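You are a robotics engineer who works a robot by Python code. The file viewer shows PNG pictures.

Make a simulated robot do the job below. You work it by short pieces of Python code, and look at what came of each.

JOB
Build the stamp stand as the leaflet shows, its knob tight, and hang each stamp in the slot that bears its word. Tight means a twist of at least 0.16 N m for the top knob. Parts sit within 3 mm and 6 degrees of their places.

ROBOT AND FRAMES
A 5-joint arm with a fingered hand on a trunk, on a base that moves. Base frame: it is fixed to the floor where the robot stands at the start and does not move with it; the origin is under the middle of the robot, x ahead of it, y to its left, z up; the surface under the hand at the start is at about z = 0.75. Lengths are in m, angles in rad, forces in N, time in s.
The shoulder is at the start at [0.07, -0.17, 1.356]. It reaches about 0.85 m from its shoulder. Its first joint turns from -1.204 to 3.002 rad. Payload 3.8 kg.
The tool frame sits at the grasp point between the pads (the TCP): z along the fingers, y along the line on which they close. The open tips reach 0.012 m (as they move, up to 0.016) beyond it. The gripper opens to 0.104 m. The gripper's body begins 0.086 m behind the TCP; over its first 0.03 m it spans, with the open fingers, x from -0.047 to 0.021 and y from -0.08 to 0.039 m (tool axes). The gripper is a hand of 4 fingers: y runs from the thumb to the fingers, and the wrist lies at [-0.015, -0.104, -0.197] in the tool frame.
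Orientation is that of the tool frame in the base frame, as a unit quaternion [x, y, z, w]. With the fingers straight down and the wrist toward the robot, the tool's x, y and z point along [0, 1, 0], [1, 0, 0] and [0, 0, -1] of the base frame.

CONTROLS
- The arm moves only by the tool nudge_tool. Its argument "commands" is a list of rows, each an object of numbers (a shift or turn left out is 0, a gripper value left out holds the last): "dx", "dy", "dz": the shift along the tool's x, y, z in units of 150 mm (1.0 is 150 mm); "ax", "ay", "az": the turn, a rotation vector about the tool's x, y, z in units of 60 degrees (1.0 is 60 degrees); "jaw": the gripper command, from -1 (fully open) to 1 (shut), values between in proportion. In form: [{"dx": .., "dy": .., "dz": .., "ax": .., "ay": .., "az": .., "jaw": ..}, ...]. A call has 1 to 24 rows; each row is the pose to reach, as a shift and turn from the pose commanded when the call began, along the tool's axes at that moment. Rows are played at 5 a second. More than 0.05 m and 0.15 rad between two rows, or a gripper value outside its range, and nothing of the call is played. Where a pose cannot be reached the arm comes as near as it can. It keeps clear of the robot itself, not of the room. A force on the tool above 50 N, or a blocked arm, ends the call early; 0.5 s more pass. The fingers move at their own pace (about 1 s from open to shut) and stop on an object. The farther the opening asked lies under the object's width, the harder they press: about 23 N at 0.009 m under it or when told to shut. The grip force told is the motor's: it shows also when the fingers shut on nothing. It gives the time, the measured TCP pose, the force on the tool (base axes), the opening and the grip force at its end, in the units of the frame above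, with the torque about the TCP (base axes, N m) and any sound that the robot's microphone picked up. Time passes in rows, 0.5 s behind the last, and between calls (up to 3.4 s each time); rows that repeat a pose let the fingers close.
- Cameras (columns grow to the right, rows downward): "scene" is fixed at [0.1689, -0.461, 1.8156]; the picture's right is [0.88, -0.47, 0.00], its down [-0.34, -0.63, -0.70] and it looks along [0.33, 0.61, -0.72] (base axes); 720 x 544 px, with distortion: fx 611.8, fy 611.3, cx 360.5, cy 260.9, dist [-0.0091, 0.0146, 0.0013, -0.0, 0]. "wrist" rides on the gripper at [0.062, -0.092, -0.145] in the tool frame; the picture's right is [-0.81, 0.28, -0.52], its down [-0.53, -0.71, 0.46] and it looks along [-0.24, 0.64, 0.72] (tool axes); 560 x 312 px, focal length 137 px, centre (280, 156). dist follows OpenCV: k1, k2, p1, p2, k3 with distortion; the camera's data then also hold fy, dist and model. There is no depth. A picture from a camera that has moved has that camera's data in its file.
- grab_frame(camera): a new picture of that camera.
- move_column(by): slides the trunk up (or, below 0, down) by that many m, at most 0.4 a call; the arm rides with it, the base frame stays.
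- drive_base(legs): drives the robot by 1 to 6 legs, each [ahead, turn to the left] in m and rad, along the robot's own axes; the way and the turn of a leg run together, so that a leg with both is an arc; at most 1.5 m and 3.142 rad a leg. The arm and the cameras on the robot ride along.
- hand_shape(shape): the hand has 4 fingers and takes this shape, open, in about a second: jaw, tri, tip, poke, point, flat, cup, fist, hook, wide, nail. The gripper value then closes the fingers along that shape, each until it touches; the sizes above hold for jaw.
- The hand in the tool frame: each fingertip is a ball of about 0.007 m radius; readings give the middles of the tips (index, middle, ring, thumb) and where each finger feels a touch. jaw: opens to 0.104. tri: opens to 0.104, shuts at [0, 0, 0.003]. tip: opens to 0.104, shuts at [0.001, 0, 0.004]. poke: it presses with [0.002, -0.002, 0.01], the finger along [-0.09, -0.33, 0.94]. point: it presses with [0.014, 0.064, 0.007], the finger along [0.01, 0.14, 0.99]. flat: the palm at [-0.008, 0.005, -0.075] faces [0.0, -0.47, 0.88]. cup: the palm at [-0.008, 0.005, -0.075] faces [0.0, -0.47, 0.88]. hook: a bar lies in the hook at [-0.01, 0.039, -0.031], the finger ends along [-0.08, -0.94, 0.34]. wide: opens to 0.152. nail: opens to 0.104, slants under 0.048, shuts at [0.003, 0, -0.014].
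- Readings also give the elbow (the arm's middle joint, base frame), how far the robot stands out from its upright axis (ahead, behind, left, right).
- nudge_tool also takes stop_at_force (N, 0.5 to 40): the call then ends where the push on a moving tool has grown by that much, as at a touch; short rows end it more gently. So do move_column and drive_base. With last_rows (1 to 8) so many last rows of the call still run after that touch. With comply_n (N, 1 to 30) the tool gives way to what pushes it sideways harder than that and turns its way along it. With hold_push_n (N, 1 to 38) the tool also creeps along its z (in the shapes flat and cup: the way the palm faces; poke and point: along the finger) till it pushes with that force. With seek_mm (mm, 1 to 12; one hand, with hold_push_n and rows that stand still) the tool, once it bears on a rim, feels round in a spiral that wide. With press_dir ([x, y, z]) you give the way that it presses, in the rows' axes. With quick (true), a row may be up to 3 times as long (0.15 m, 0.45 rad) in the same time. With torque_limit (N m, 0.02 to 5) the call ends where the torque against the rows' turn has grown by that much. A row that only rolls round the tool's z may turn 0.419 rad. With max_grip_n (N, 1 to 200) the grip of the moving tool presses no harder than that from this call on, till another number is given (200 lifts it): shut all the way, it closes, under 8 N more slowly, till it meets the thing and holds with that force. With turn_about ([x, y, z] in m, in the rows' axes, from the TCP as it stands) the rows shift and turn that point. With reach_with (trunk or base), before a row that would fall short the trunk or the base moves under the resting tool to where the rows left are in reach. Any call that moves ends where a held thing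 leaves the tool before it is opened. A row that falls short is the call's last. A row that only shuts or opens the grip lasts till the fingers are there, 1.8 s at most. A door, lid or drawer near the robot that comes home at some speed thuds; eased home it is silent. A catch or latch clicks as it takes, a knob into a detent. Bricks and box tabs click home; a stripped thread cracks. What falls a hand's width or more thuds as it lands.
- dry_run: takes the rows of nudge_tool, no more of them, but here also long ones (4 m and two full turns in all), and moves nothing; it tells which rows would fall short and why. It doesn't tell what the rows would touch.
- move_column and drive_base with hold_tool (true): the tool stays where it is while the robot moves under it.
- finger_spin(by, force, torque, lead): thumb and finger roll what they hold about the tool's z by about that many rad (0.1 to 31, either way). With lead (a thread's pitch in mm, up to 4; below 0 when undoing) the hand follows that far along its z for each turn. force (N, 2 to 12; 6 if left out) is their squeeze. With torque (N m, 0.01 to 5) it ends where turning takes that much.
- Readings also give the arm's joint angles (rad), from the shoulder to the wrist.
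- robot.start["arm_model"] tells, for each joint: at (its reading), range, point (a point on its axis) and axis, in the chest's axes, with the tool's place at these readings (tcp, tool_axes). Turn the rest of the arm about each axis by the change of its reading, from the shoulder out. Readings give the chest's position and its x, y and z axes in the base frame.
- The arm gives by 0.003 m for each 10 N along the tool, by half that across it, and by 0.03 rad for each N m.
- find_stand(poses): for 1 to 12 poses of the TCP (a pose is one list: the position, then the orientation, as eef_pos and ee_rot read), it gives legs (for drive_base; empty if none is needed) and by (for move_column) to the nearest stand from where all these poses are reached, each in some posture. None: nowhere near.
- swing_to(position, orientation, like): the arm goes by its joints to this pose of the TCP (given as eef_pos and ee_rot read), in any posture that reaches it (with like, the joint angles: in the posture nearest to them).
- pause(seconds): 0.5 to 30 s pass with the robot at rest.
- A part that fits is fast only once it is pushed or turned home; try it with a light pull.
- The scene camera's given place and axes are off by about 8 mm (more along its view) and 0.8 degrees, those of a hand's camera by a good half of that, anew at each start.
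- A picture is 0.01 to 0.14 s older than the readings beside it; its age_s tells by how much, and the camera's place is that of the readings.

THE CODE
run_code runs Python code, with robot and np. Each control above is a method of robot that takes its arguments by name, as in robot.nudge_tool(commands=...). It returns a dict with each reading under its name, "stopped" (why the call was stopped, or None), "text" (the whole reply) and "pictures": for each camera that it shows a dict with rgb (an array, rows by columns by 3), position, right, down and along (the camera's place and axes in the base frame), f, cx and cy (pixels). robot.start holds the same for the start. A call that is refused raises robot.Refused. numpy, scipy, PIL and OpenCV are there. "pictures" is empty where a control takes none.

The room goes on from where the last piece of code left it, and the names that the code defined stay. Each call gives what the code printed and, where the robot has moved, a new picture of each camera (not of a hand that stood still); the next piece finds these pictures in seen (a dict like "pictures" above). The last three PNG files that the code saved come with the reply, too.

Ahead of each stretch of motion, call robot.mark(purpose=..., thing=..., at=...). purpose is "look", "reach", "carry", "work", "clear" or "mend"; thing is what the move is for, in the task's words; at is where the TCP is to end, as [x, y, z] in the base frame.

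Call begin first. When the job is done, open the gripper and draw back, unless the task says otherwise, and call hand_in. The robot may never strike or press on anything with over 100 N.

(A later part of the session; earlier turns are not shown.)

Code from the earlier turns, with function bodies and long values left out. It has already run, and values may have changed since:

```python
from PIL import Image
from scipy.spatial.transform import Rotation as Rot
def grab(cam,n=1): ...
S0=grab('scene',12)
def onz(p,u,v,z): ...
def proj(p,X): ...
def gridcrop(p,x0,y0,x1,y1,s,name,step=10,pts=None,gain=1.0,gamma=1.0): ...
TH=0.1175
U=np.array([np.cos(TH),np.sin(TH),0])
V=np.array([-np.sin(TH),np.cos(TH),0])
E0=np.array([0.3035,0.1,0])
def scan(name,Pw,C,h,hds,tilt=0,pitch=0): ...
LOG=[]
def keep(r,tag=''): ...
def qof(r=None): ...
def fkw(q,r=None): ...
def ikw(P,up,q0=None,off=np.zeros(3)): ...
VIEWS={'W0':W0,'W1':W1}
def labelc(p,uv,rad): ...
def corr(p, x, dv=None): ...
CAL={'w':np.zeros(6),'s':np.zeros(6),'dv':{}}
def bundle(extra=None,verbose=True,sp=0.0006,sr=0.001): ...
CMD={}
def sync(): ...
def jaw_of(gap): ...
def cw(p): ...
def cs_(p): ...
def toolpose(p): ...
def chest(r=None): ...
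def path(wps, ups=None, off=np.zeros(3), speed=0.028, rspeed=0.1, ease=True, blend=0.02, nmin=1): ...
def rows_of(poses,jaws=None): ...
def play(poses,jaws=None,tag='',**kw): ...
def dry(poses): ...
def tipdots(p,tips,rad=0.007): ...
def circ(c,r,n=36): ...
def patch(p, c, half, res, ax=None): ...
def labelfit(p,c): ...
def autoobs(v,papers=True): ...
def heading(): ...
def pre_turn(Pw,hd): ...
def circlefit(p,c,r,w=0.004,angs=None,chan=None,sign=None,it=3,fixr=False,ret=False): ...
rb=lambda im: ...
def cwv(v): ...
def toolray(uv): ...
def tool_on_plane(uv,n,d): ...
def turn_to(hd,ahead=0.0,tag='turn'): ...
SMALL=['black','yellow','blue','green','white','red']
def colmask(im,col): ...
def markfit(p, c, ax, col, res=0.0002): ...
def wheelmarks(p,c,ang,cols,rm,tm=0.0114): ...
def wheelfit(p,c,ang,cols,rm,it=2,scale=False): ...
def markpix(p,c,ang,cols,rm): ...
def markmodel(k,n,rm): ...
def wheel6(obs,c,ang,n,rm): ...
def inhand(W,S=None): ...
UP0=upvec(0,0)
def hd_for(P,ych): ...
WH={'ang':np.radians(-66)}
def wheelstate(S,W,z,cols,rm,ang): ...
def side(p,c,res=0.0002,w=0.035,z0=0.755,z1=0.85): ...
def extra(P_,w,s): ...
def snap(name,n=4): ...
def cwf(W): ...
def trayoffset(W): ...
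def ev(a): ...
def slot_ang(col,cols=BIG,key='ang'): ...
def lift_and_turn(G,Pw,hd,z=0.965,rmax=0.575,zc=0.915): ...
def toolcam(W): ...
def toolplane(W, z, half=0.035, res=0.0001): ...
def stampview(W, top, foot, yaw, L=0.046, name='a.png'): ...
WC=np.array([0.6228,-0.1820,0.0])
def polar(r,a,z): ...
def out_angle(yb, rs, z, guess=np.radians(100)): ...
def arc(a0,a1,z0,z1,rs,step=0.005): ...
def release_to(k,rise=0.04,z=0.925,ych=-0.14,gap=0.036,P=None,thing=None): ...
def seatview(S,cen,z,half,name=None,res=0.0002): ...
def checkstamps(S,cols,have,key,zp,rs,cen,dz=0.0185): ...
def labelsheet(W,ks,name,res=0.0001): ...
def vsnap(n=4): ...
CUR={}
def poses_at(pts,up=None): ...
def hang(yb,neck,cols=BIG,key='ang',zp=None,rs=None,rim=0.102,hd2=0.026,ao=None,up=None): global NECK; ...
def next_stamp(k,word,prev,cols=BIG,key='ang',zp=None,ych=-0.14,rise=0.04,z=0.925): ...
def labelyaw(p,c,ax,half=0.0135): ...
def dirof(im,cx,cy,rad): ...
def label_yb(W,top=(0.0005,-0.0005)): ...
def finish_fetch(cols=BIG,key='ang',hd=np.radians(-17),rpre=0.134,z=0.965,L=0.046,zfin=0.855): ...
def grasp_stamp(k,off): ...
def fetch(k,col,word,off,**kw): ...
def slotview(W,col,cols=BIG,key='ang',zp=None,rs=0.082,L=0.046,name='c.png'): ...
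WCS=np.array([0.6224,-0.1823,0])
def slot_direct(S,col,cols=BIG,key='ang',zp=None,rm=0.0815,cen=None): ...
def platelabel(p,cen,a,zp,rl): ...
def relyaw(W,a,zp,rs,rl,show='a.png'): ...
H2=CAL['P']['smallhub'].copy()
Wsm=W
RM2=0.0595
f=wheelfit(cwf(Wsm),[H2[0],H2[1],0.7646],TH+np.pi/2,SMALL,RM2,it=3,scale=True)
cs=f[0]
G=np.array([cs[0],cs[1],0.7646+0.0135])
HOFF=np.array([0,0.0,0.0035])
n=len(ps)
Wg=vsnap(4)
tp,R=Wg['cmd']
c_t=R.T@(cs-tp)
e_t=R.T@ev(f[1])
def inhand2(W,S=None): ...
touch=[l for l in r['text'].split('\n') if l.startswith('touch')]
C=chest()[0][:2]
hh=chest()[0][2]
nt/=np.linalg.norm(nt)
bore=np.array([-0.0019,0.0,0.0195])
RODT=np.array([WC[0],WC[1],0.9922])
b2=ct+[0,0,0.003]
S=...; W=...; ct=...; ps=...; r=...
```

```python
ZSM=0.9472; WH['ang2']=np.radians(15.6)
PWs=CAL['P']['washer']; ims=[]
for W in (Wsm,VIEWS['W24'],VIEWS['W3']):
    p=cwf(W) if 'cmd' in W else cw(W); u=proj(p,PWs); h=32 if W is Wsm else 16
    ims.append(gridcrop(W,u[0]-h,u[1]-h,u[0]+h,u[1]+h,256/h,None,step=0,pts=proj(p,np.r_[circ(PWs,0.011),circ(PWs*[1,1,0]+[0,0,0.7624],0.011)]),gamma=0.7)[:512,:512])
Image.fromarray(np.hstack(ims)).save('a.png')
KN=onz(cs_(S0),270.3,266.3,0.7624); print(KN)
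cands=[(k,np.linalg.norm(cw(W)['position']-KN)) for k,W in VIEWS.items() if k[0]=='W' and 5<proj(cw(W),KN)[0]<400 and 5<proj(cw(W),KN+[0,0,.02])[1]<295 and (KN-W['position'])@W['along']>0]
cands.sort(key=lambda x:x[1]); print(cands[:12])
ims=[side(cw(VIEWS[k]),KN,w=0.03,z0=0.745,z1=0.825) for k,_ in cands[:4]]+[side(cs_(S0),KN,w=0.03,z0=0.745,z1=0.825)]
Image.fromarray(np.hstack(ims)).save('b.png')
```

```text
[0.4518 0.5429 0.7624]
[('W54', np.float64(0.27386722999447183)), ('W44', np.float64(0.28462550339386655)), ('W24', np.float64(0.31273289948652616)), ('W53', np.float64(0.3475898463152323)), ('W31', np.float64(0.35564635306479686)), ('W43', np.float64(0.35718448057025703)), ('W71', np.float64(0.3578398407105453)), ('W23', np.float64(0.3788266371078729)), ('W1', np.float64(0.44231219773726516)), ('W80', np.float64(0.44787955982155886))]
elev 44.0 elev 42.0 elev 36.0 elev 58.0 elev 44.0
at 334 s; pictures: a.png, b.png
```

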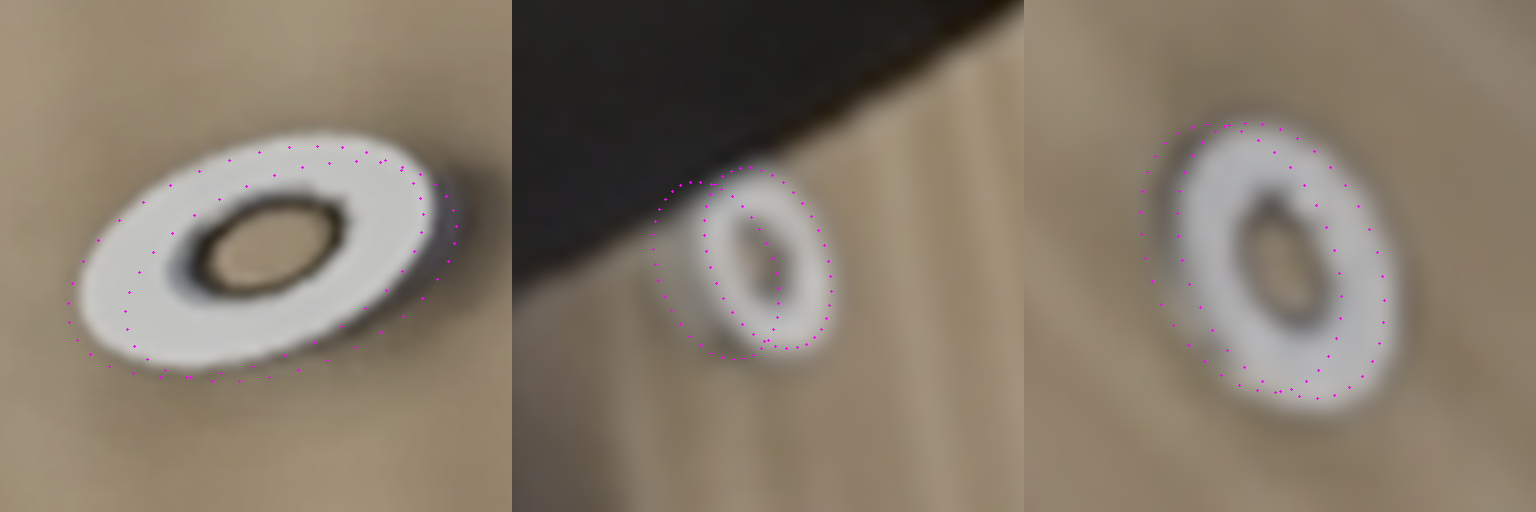

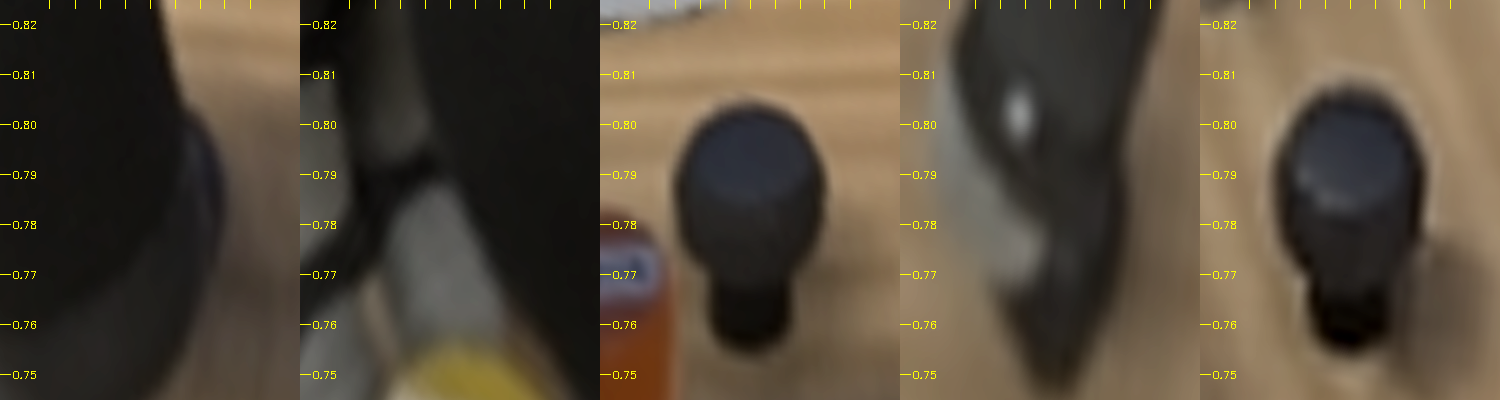

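```python
hd=release_to('washer',thing='small wheel',ych=-0.1545,rise=0.06,z=1.01,gap=0.046)
robot.mark(purpose='reach',thing='washer',at=[float(PWs[0]),float(PWs[1]),0.765])
r=keep(robot.hand_shape(shape='nail'),'shape'); print(r['fingertips'],r['finger_gap'])
turn_to(hd); S=grab('scene',6); gridcrop(S,450,390,610,544,6,'c.png'); SU=S
f=wheelstate(S,None,ZSM,SMALL,RM2,WH['ang2']); WH['ang2']=f[0][1]; WCS2=f[0][0]
ps=path([[PWs[0],PWs[1],0.86],[PWs[0],PWs[1],0.80]],UP0,speed=0.03,blend=0.03); dry(ps)
r=play(ps,jaw_of(0.034),'pre washer'); print(r['fingertips'])
W=vsnap(6); p=cwf(W)
gridcrop(W,230,140,330,240,10,'a.png',pts=np.r_[proj(p,circ(PWs,0.011)),tipdots(W,r['fingertips'])],gamma=0.7)
```

```text
t 338.5 pos [0.5764, 0.0044, 1.0088] up_tool [-0.003  0.003 -1.   ] yaw -5.4 F [-1.2, 0.5, 0.5] T [0.0, 0.02, 0.08] gap 0.0462 grip 0.1 stopped None
[[0.0, 0.0542, 0.0048], [-0.0089, -0.0042, -0.044], [-0.025, -0.0067, -0.0562], [0.0003, -0.0588, 0.0023]] 0.094
t 342.9 pos [0.4454, 0.6166, 1.0101] up_tool [ 0.  0. -1.] yaw 60.8 F [-0.5, 0.8, 0.0] T [-0.02, -0.01, -0.01] gap 0.0939 grip 0.1 stopped None
base [0.0414, 0.2071, 1.061] [0.0419, 0.212, 1.2754] hd 60.71 gain 1.001
  centre [ 0.6226 -0.1822  0.9472] ang 15.37 n 8 rms 0.0003
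dry: every row is in reach
t 348.0 pos [0.4421, 0.6228, 0.7991] up_tool [ 0.003 -0.005 -1.   ] yaw 61.9 F [0.3, 0.0, -0.2] T [0.0, 0.01, 0.01] gap 0.0341 grip 0.1 stopped None
[[0.0017, 0.0245, -0.0139], [-0.0092, -0.0039, -0.0462], [-0.0243, -0.0072, -0.0556], [0.0021, -0.0249, -0.0161]]
at 348 s; pictures: scene, wrist, c.png, a.png
```

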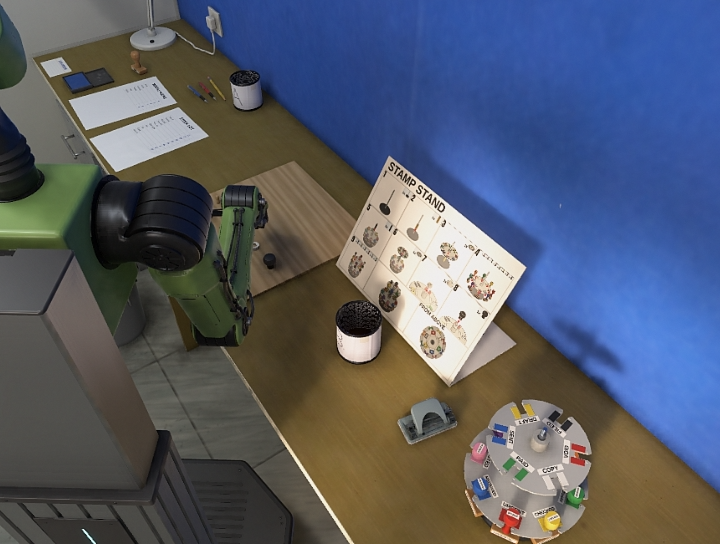

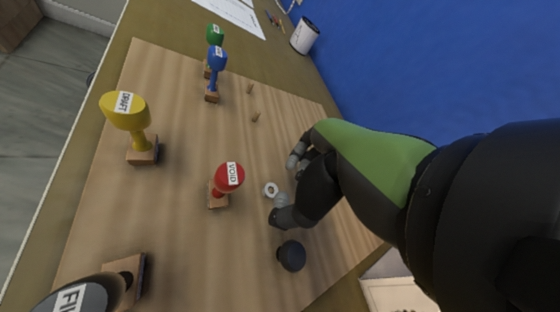

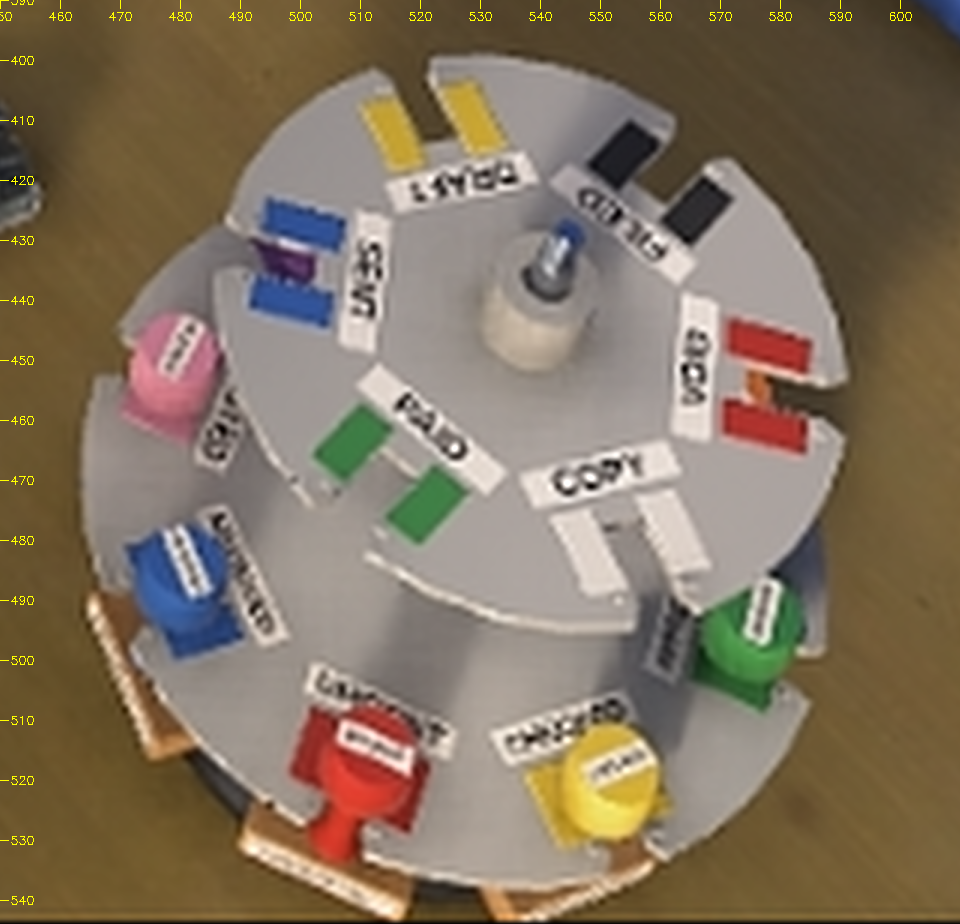

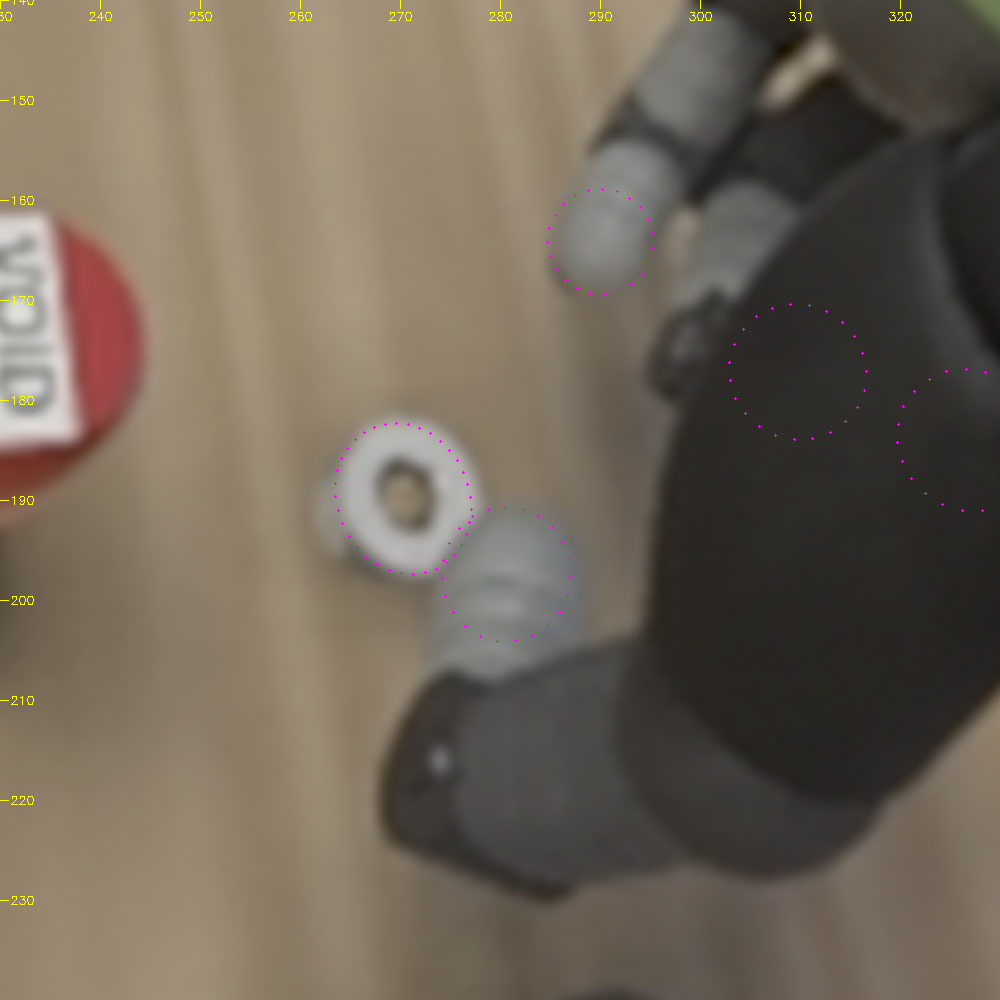

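```python
c_,r_,e_=circlefit(p,PWs,0.0115,w=0.002,angs=np.radians(np.arange(-20,200,6))+np.radians(62)-np.pi/2,chan=lambda im:im[...,2],sign=-1,fixr=True); print(c_,e_,PWs)
WP=(c_+PWs)/2; NOFF=np.array([0.002,-0.0002,-0.015])
ps=path([[WP[0],WP[1],0.79],[WP[0],WP[1],0.763]],UP0,NOFF,speed=0.005,ease=False,blend=0.004)
r=play(ps,None,'nails down',stop_at_force=2.0); print(r['fingertips'],CMD['p'])
W=vsnap(4); gridcrop(W,245,135,335,225,10,'a.png',pts=np.r_[proj(cwf(W),circ(WP,0.0115)),tipdots(W,r['fingertips'])],gamma=0.7)
```

```text
[0.4434 0.6223 0.7715] 0.00015264855203302 [0.4423 0.6223 0.7715]
t 350.9 pos [0.4451, 0.6217, 0.7523] up_tool [-0.002  0.    -1.   ] yaw 61.4 F [-1.2, 0.9, 1.5] T [0.07, -0.03, 0.01] gap 0.034 grip 0.0 stopped stopped in row 11: the force on the tool changed by as much as was asked; the commanded pose now lies on the row's line, as far along as the tool got
  >> ['touch: [[0.006, 0.0199, -0.0056], -, -, -]', "stopped in row 11: the force on the tool changed by as much as was asked; the commanded pose now lies on the row's line, as far along as the tool got"]
[[0.0017, 0.0245, -0.0139], [-0.0092, -0.0039, -0.0462], [-0.0243, -0.0072, -0.0556], [0.0021, -0.0249, -0.0161]] [0.4451 0.6214 0.7515]
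at 351 s; pictures: scene, wrist, a.png
```

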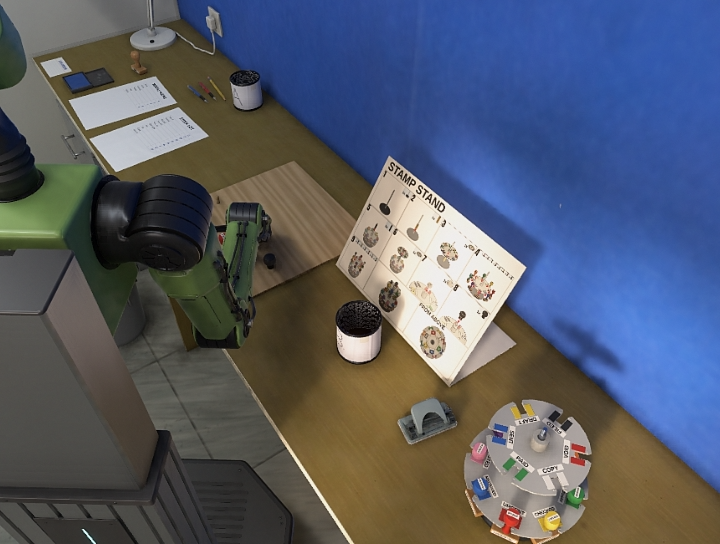

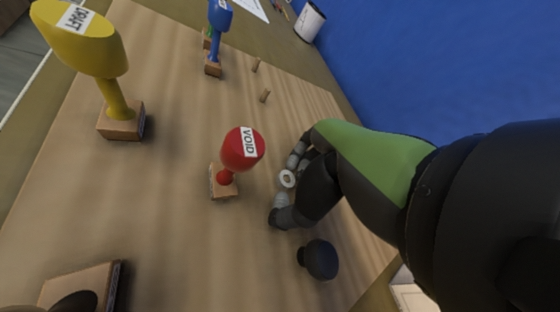

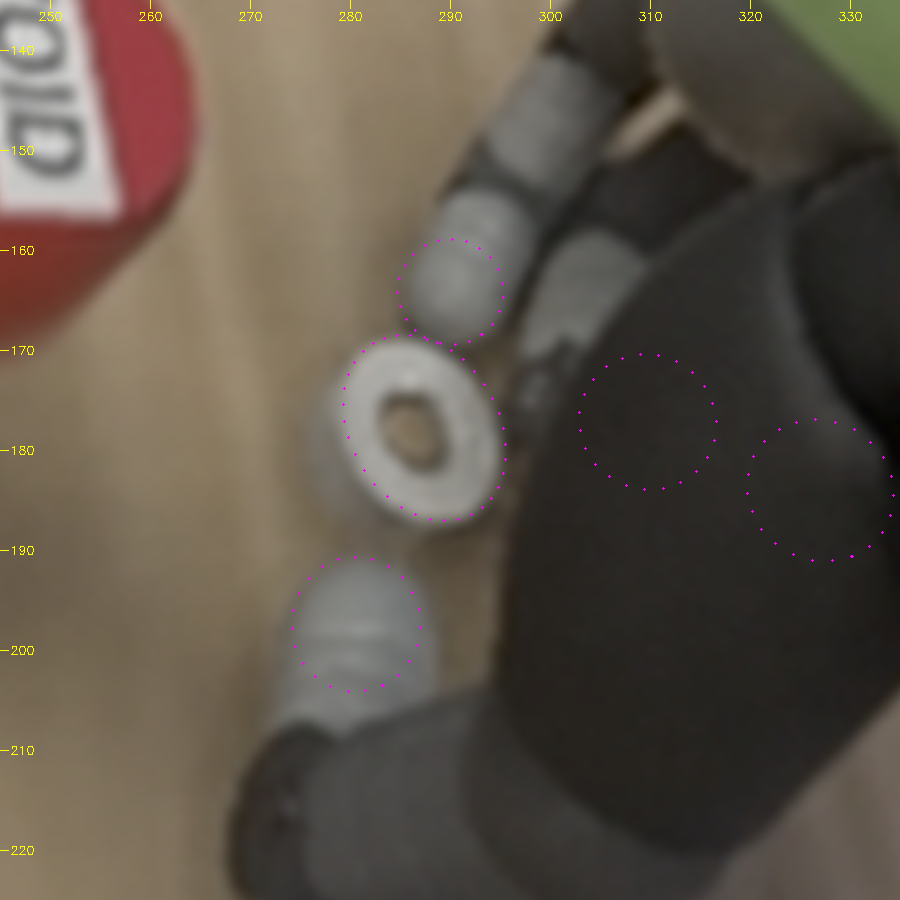

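```python
import inspect
here=(CMD['p'].copy(),CMD['R'].copy())
r=play([here]*3,1.0,'shut washer',max_grip_n=5,hold_push_n=3)
print(r['text'])
W=vsnap(5); CUR['Ww']=W
Image.fromarray(gridcrop(W,220,110,350,240,700/130,None)).save('a.png')
```

```text
t 353.3 pos [0.4455, 0.6221, 0.752] up_tool [ 0.     0.002 -1.   ] yaw 61.4 F [2.9, 0.4, 2.7] T [0.05, -0.01, -0.03] gap 0.0166 grip 5.3 stopped None
  >> ['mean force: [2.81, 0.79, 2.92]', 'touch: [[0.0018, 0.0111, -0.0103], -, -, [0.0042, -0.0102, -0.0154]]']
clock: 353.3
eef_pos: [0.4455, 0.6221, 0.752]
ee_rot: [0.247, 0.969, 0.001, 0.0]
ft_force: [2.9, 0.4, 2.7]
mean force: [2.81, 0.79, 2.92]
wrist_torque: [0.05, -0.01, -0.03]
finger_gap: 0.0166
finger_force: 5.3
shape: nail
fingertips: [[0.0027, 0.0147, -0.0139], [-0.0093, -0.0037, -0.0575], [-0.0242, -0.0055, -0.0637], [0.0022, -0.0155, -0.0145]]
touch: [[0.0018, 0.0111, -0.0103], -, -, [0.0042, -0.0102, -0.0154]]
joint angles: [0.197, -0.007, 0.0, 1.48, 0.0, -1.031, -0.012]
elbow: [0.2722, 0.2744, 0.9463]
joints allow a turn about the tool's z of: [0.0, 0.0]
trunk travel left (down, up): [-0.728, 0.212]
robot x, y, heading: [0.0414, 0.2071, 1.059]
stands out: [0.614, 0.272, 0.309, 0.309]
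chest position: [0.0419, 0.2121, 1.2754]
chest axes: [[0.4903, 0.8716, 0.0], [-0.8716, 0.4903, 0.0004], [0.0003, -0.0002, 1.0]]
at 353 s; pictures: scene, wrist, a.png
```

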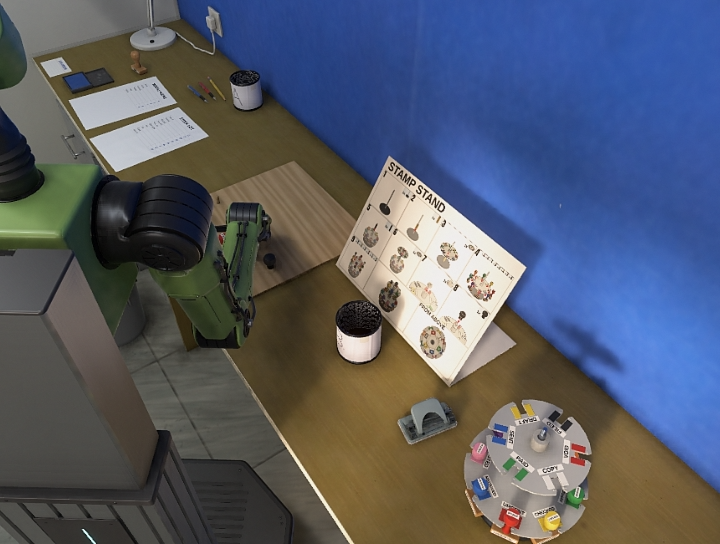

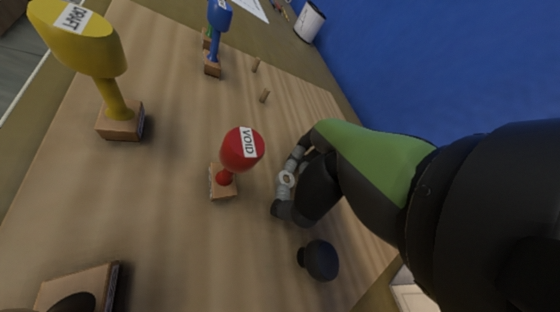

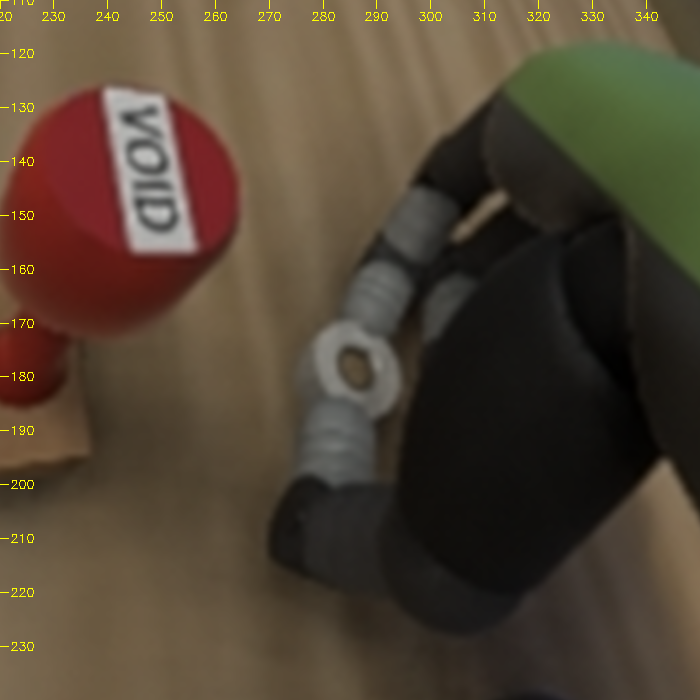

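```python
W=CUR['Ww']; T=toolcam(W)
pw,Rw=toolpose(W); print(pw, Rw.T@(np.array([0.4428,0.6223,0.7715])-pw))
for zt in (-0.0195,-0.018,-0.021):
    print(zt,tool_on_plane((286.2,178.3),(0,0,1),zt))
c0=tool_on_plane((286.2,178.3),(0,0,1),-0.0195)
pts=np.r_[proj(T,circ(c0,0.0112,40)),proj(T,circ(c0,0.0052,20)),proj(T,circ(c0+[0,0,0.009],0.0112,40))]
gridcrop(W,265,155,310,200,16,'a.png',pts=pts,gain=1.3)
```

```text
[0.4462 0.6225 0.7537] [ 0.0029 -0.0018 -0.0178]
-0.0195 [ 0.0037 -0.0021 -0.0195]
-0.018 [ 0.003 -0.001 -0.018]
-0.021 [ 0.0045 -0.0031 -0.021 ]
at 353 s; pictures: a.png
```

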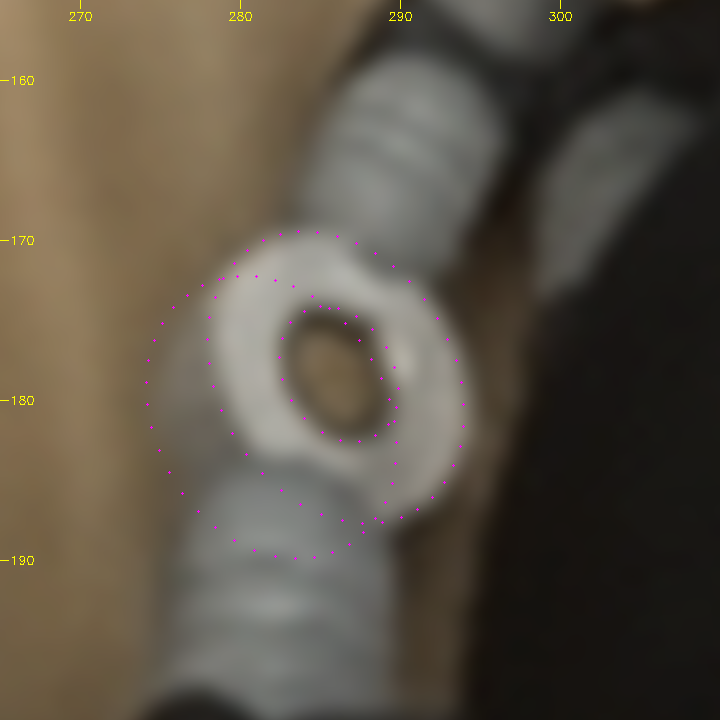

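```python
robot.mark(purpose='carry',thing='washer',at=[0.6228,-0.182,0.9605])
p0=CMD['p'].copy(); print(p0)
pts=[p0+[0.0003,0.0001,dz] for dz in (0.004,0.010,0.018,0.026)]
q=qof(); ps=[]
for p in pts:
    q,ok,sv=ikw(p,UP0,q,np.zeros(3)); ps.append(fkw(q))
r=play(ps,None,'lift washer'); print(r['fingertips'])
W=vsnap(5); CUR['Ww2']=W; T=toolcam(W)
pts=np.r_[proj(T,circ(c0,0.0112,40)),proj(T,circ(c0,0.0052,20))]
gridcrop(W,255,150,315,210,12,'a.png',pts=pts,gain=1.3)
```

```text
[0.4449 0.622  0.7501]
t 354.7 pos [0.4443, 0.6212, 0.7761] up_tool [ 0.  0. -1.] yaw 61.4 F [-0.1, -0.1, -0.2] T [-0.01, -0.01, 0.01] gap 0.0164 grip 5.0 stopped None
  >> ['touch: [[0.0009, 0.0098, -0.0119], -, -, [0.0039, -0.0096, -0.0139]]']
[[0.003, 0.0152, -0.013], [-0.0093, -0.0037, -0.0575], [-0.0252, -0.0046, -0.0639], [0.0022, -0.0155, -0.0145]]
at 355 s; pictures: scene, wrist, a.png
```

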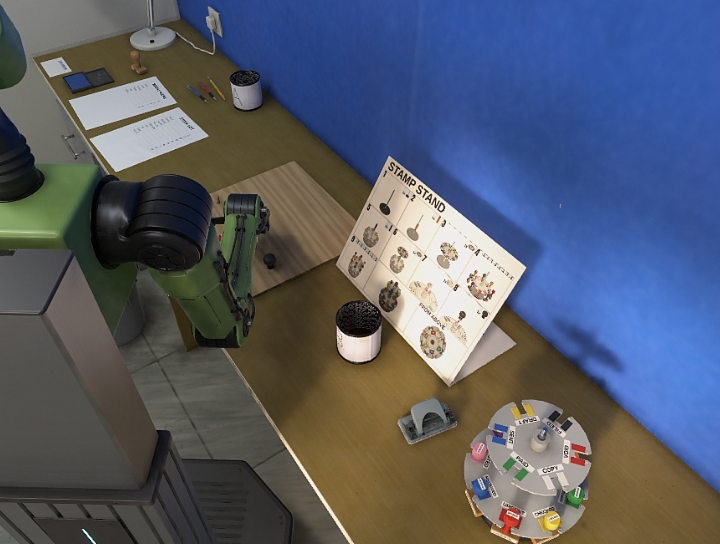

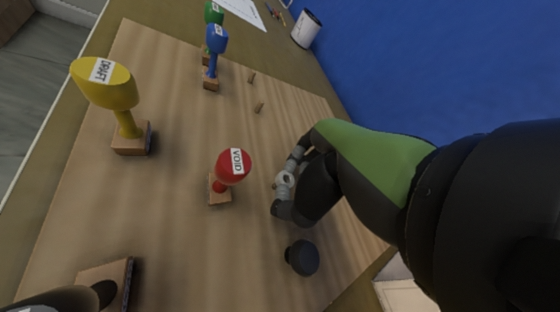

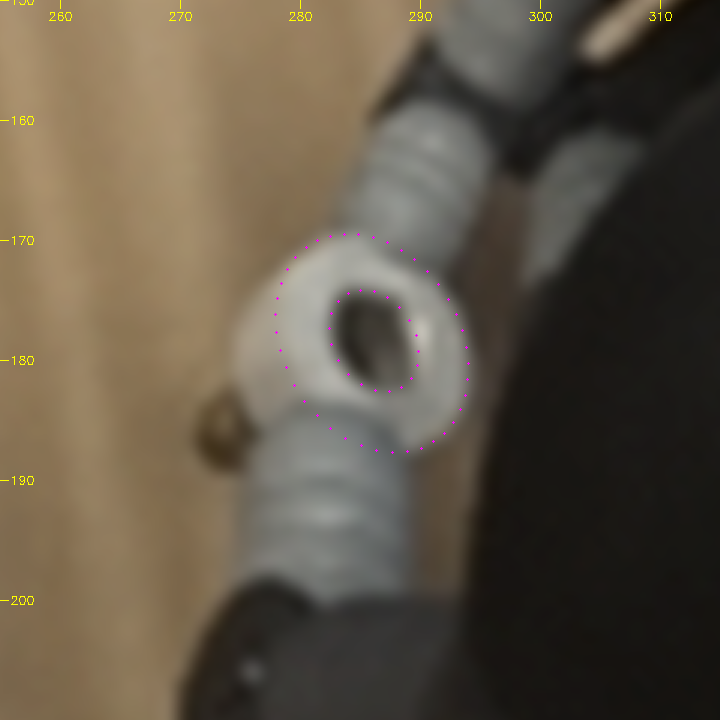

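```python
WOFF=np.array([0.0026,-0.0002,-0.013])
hd=np.radians(-17)
T=pre_turn([WC[0],WC[1],1.052],hd); c,Rc=chest(); print(T,np.hypot(*(T-c)[:2]))
pw=CMD['p']+CMD['R']@WOFF
ps=path([[pw[0],pw[1],0.90],T],UP0,WOFF,speed=0.028,blend=0.04); print(len(ps)); print(np.array([p for p,R in ps]))
print(dry(ps))
```

```text
[0.5512 0.6958 1.052 ] 0.7023023351805118
13
[[0.4452 0.6221 0.7902]
 [0.4452 0.6221 0.8159]
 [0.4452 0.6221 0.8416]
 [0.4461 0.6227 0.8672]
 [0.4519 0.6266 0.8918]
 [0.4639 0.6346 0.913 ]
 [0.4777 0.6437 0.9327]
 [0.4915 0.653  0.9522]
 [0.5054 0.6623 0.9717]
 [0.5193 0.6716 0.9912]
 [0.5332 0.6808 1.0107]
 [0.5471 0.6901 1.0302]
 [0.5533 0.6943 1.039 ]]
dry: every row is in reach
None
at 355 s; pictures: scene, wrist
```

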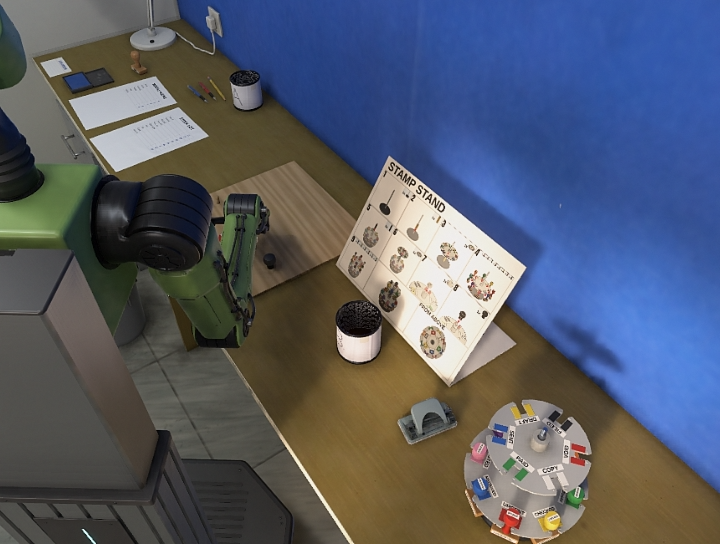

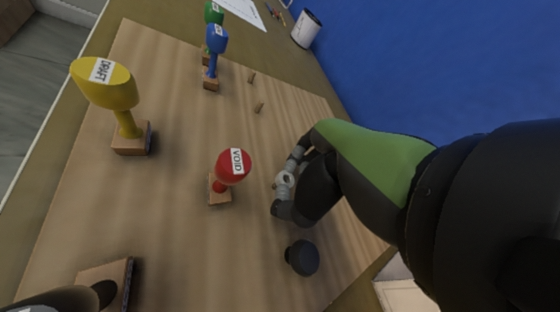

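```python
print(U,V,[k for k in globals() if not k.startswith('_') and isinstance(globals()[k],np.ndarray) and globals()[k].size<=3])
for tag,l in LOG:
    if tag=='turn':
        p=np.array(l['eef_pos']); c=np.array(l['chest position']); print(tag,l['clock'],p,'r %.3f'%np.hypot(*(p-c)[:2]),l['stopped'])
```

```text
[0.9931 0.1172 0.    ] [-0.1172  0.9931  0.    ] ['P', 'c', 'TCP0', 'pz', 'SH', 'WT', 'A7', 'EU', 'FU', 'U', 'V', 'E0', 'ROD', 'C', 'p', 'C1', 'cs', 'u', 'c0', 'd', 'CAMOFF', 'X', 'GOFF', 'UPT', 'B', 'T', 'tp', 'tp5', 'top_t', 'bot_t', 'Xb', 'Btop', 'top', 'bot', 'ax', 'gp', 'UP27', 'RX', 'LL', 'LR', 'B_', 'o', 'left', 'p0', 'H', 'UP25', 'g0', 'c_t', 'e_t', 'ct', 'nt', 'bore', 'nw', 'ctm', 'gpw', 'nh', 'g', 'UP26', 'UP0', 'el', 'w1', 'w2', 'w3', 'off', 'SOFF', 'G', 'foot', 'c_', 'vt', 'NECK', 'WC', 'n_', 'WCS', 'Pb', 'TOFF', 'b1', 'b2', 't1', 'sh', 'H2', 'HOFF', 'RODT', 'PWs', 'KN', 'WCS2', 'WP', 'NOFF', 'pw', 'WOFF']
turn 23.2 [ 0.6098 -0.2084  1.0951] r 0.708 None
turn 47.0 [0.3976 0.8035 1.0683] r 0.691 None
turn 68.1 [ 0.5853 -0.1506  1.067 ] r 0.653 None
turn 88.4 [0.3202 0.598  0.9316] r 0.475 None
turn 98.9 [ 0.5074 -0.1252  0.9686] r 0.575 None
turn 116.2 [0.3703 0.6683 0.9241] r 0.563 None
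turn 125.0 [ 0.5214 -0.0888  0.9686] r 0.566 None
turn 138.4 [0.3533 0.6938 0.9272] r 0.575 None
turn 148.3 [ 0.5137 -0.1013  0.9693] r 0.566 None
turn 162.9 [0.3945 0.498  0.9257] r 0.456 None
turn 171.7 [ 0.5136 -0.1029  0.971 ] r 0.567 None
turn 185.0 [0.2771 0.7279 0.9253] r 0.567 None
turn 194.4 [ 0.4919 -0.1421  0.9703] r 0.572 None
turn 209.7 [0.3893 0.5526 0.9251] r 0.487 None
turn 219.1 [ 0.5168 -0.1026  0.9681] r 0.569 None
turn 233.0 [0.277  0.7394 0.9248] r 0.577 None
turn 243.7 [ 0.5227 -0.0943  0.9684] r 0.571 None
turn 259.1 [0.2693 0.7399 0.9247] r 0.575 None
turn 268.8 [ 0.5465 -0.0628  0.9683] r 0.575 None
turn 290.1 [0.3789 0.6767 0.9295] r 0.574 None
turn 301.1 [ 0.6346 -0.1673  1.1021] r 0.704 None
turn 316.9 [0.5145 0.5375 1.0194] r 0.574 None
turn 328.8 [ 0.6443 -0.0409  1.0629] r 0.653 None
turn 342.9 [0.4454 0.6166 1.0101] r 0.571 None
at 355 s; pictures: none, as the robot has not moved
```

```python
print((E0[:2]-C)@U[:2])
T=pre_turn([WC[0],WC[1],1.05],hd); d=T-c; d[2]=0; n=np.linalg.norm(d); T=T-d/n*(n-0.67)
ps=path([[pw[0],pw[1],0.90],T],UP0,WOFF,speed=0.028,blend=0.04)
r=play(ps,None,'lift washer')
if not r['stopped']:
    r=turn_to(hd); print(r['fingertips'])
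W=vsnap(6); CUR['Ww3']=W; Tc=toolcam(W); S=grab('scene',4)
pts=np.r_[proj(Tc,circ(c0,0.0112,40)),proj(Tc,circ(c0,0.0052,20))]
gridcrop(W,245,150,315,220,10,'a.png',pts=pts,gain=1.3)
```

```text
0.2466195881064354
t 357.6 pos [0.5292, 0.6719, 1.0372] up_tool [ 0.001 -0.003 -1.   ] yaw 52.3 F [0.4, 0.5, 0.5] T [0.01, -0.01, -0.05] gap 0.0149 grip 5.2 stopped None
  >> ['touch: [[0.0013, 0.0097, -0.011], -, -, [0.0032, -0.0111, -0.0138]]']
t 361.1 pos [0.6073, -0.1482, 1.037] up_tool [ 0.002  0.001 -1.   ] yaw -23.4 F [0.1, 0.0, 0.3] T [-0.02, 0.01, 0.01] gap 0.0145 grip 5.3 stopped None
base [0.0414, 0.2116, -0.264] [0.0414, 0.2121, 1.2754] hd -15.16 gain 0.986
  >> ['touch: [[0.0008, 0.0105, -0.0109], -, -, [0.0033, -0.0109, -0.0138]]']
[[0.0028, 0.013, -0.0125], [-0.0093, -0.0037, -0.0575], [-0.0252, -0.0046, -0.0639], [0.0016, -0.017, -0.0152]]
at 361 s; pictures: scene, wrist, a.png
```

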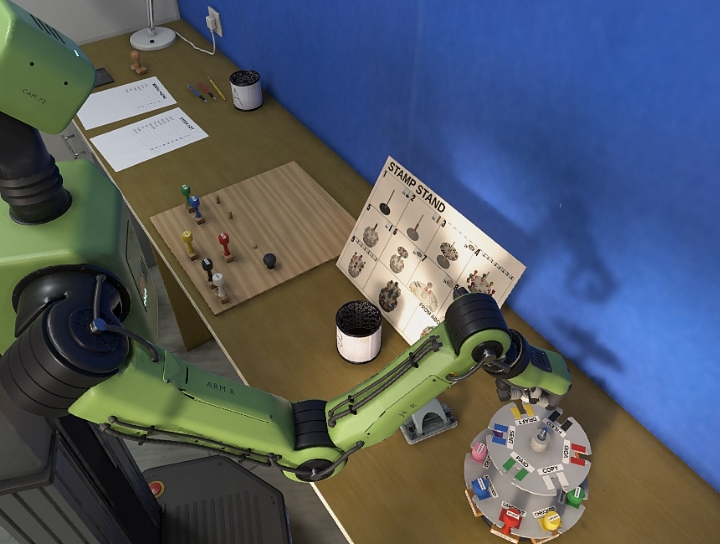

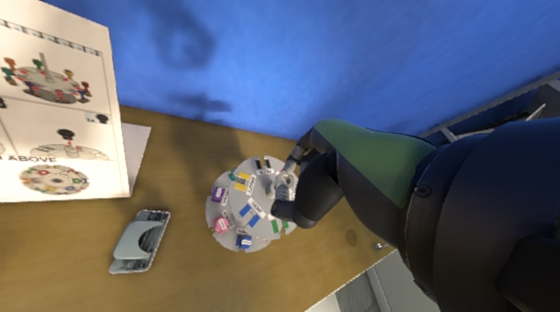

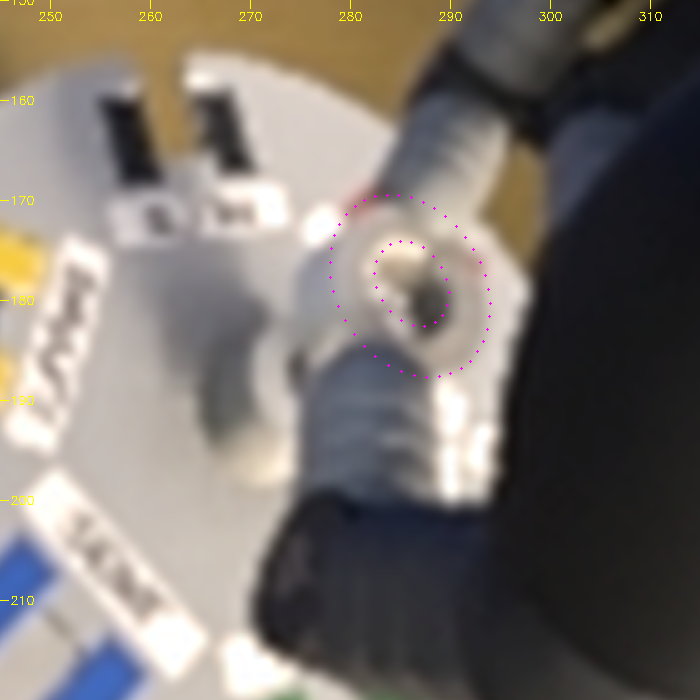

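```python
W=vsnap(10); CUR['Ww3']=W; Tc=toolcam(W)
def wash(c,tilt=(0,0),h=0.009,ro=0.011,ri=0.0053):
    Rr=Rot.from_rotvec([tilt[0],tilt[1],0]).as_matrix()
    P=np.r_[circ([0,0,-h/2],ro,40),circ([0,0,-h/2],ri,20),circ([0,0,h/2],ro,24),circ([0,0,h/2],ri,12)]
    return P@Rr.T+c
ims=[]
for Wx in (CUR['Ww'],CUR['Ww2'],W):
    a=gridcrop(Wx,268,162,302,196,14,None,gain=1.0)
    a=np.clip((a.astype(float)-np.percentile(a,2))/(np.percentile(a,99)-np.percentile(a,2))*255,0,255).astype(np.uint8)
    b=gridcrop(Wx,268,162,302,196,14,None,pts=proj(Tc,wash(np.array([0.0026,-0.0006,-0.0128]))))
    ims.append(np.vstack([a,b]))
Image.fromarray(np.hstack(ims)).save('a.png')
S=grab('scene',8); Sc=cs_(S)
gridcrop(S,505,385,575,455,10,'b.png',pts=np.r_[proj(Sc,circ([WCS[0],WCS[1],0.992],0.004,12)),proj(Sc,circ([WCS[0],WCS[1],0.970],0.011,24))])
```

```text
at 361 s; pictures: a.png, b.png
```

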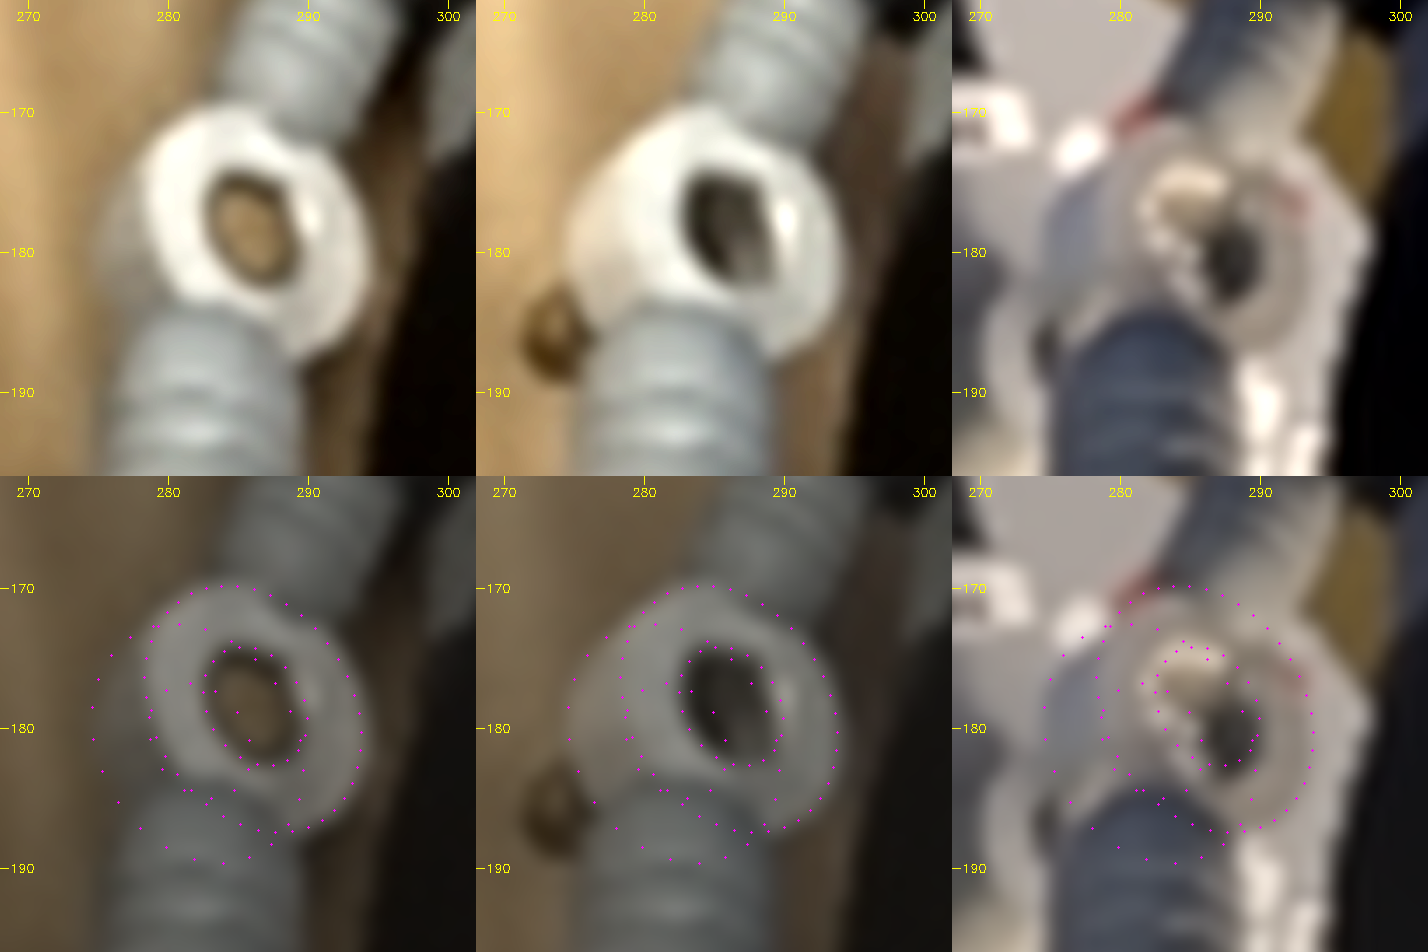

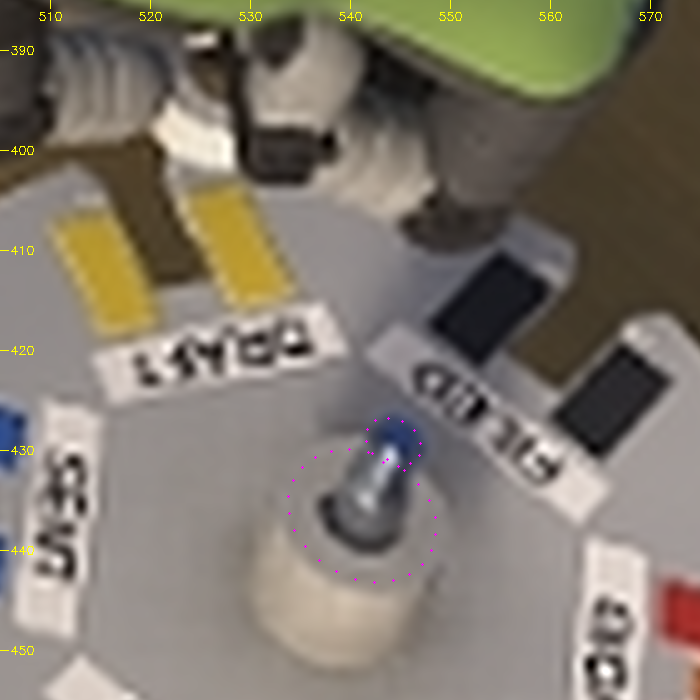

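```python
WOFF=np.array([0.0025,-0.0005,-0.0128]); RA=np.array([0.6230,-0.1820,0])
ps=path([RA+[0,0,1.018],RA+[0,0,1.001]],UP0,WOFF,speed=0.02,blend=0.015)
r=play(ps,None,'over rod'); print(r['fingertips'])
W=vsnap(8); S=grab('scene',8); Sc=cs_(S); Wc=cwf(W)
pw,Rw=toolpose(W); wc_=pw+Rw@WOFF; print(wc_, CMD['p']+CMD['R']@WOFF)
P=np.r_[circ(wc_+[0,0,0.0045],0.011,30),circ(wc_-[0,0,0.0045],0.011,30)]; Pr=np.r_[circ([WCS[0],WCS[1],0.992],0.004,12),circ([WCS[0],WCS[1],0.970],0.011,24)]
Image.fromarray(np.hstack([gridcrop(S,510,395,570,455,11,None,pts=proj(Sc,np.r_[P,Pr])),gridcrop(W,255,155,315,215,11,None,pts=proj(Wc,np.r_[P,Pr]))])).save('a.png')
Image.fromarray(np.hstack([gridcrop(S,510,395,570,455,11,None),gridcrop(W,255,155,315,215,11,None)])).save('b.png')
```

```text
t 362.5 pos [0.6219, -0.1841, 0.9872] up_tool [-0.002 -0.001 -1.   ] yaw -28.0 F [-0.5, 0.0, 0.8] T [0.04, -0.03, 0.02] gap 0.0144 grip 5.1 stopped None
  >> ['touch: [[0.0018, 0.01, -0.0113], -, -, [0.0032, -0.0106, -0.0146]]']
[[0.0028, 0.013, -0.0125], [-0.0093, -0.0037, -0.0575], [-0.0252, -0.0046, -0.0639], [0.0016, -0.017, -0.0152]]
[ 0.6212 -0.1822  1.0014] [ 0.623 -0.182  1.001]
at 363 s; pictures: scene, wrist, a.png, b.png
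```

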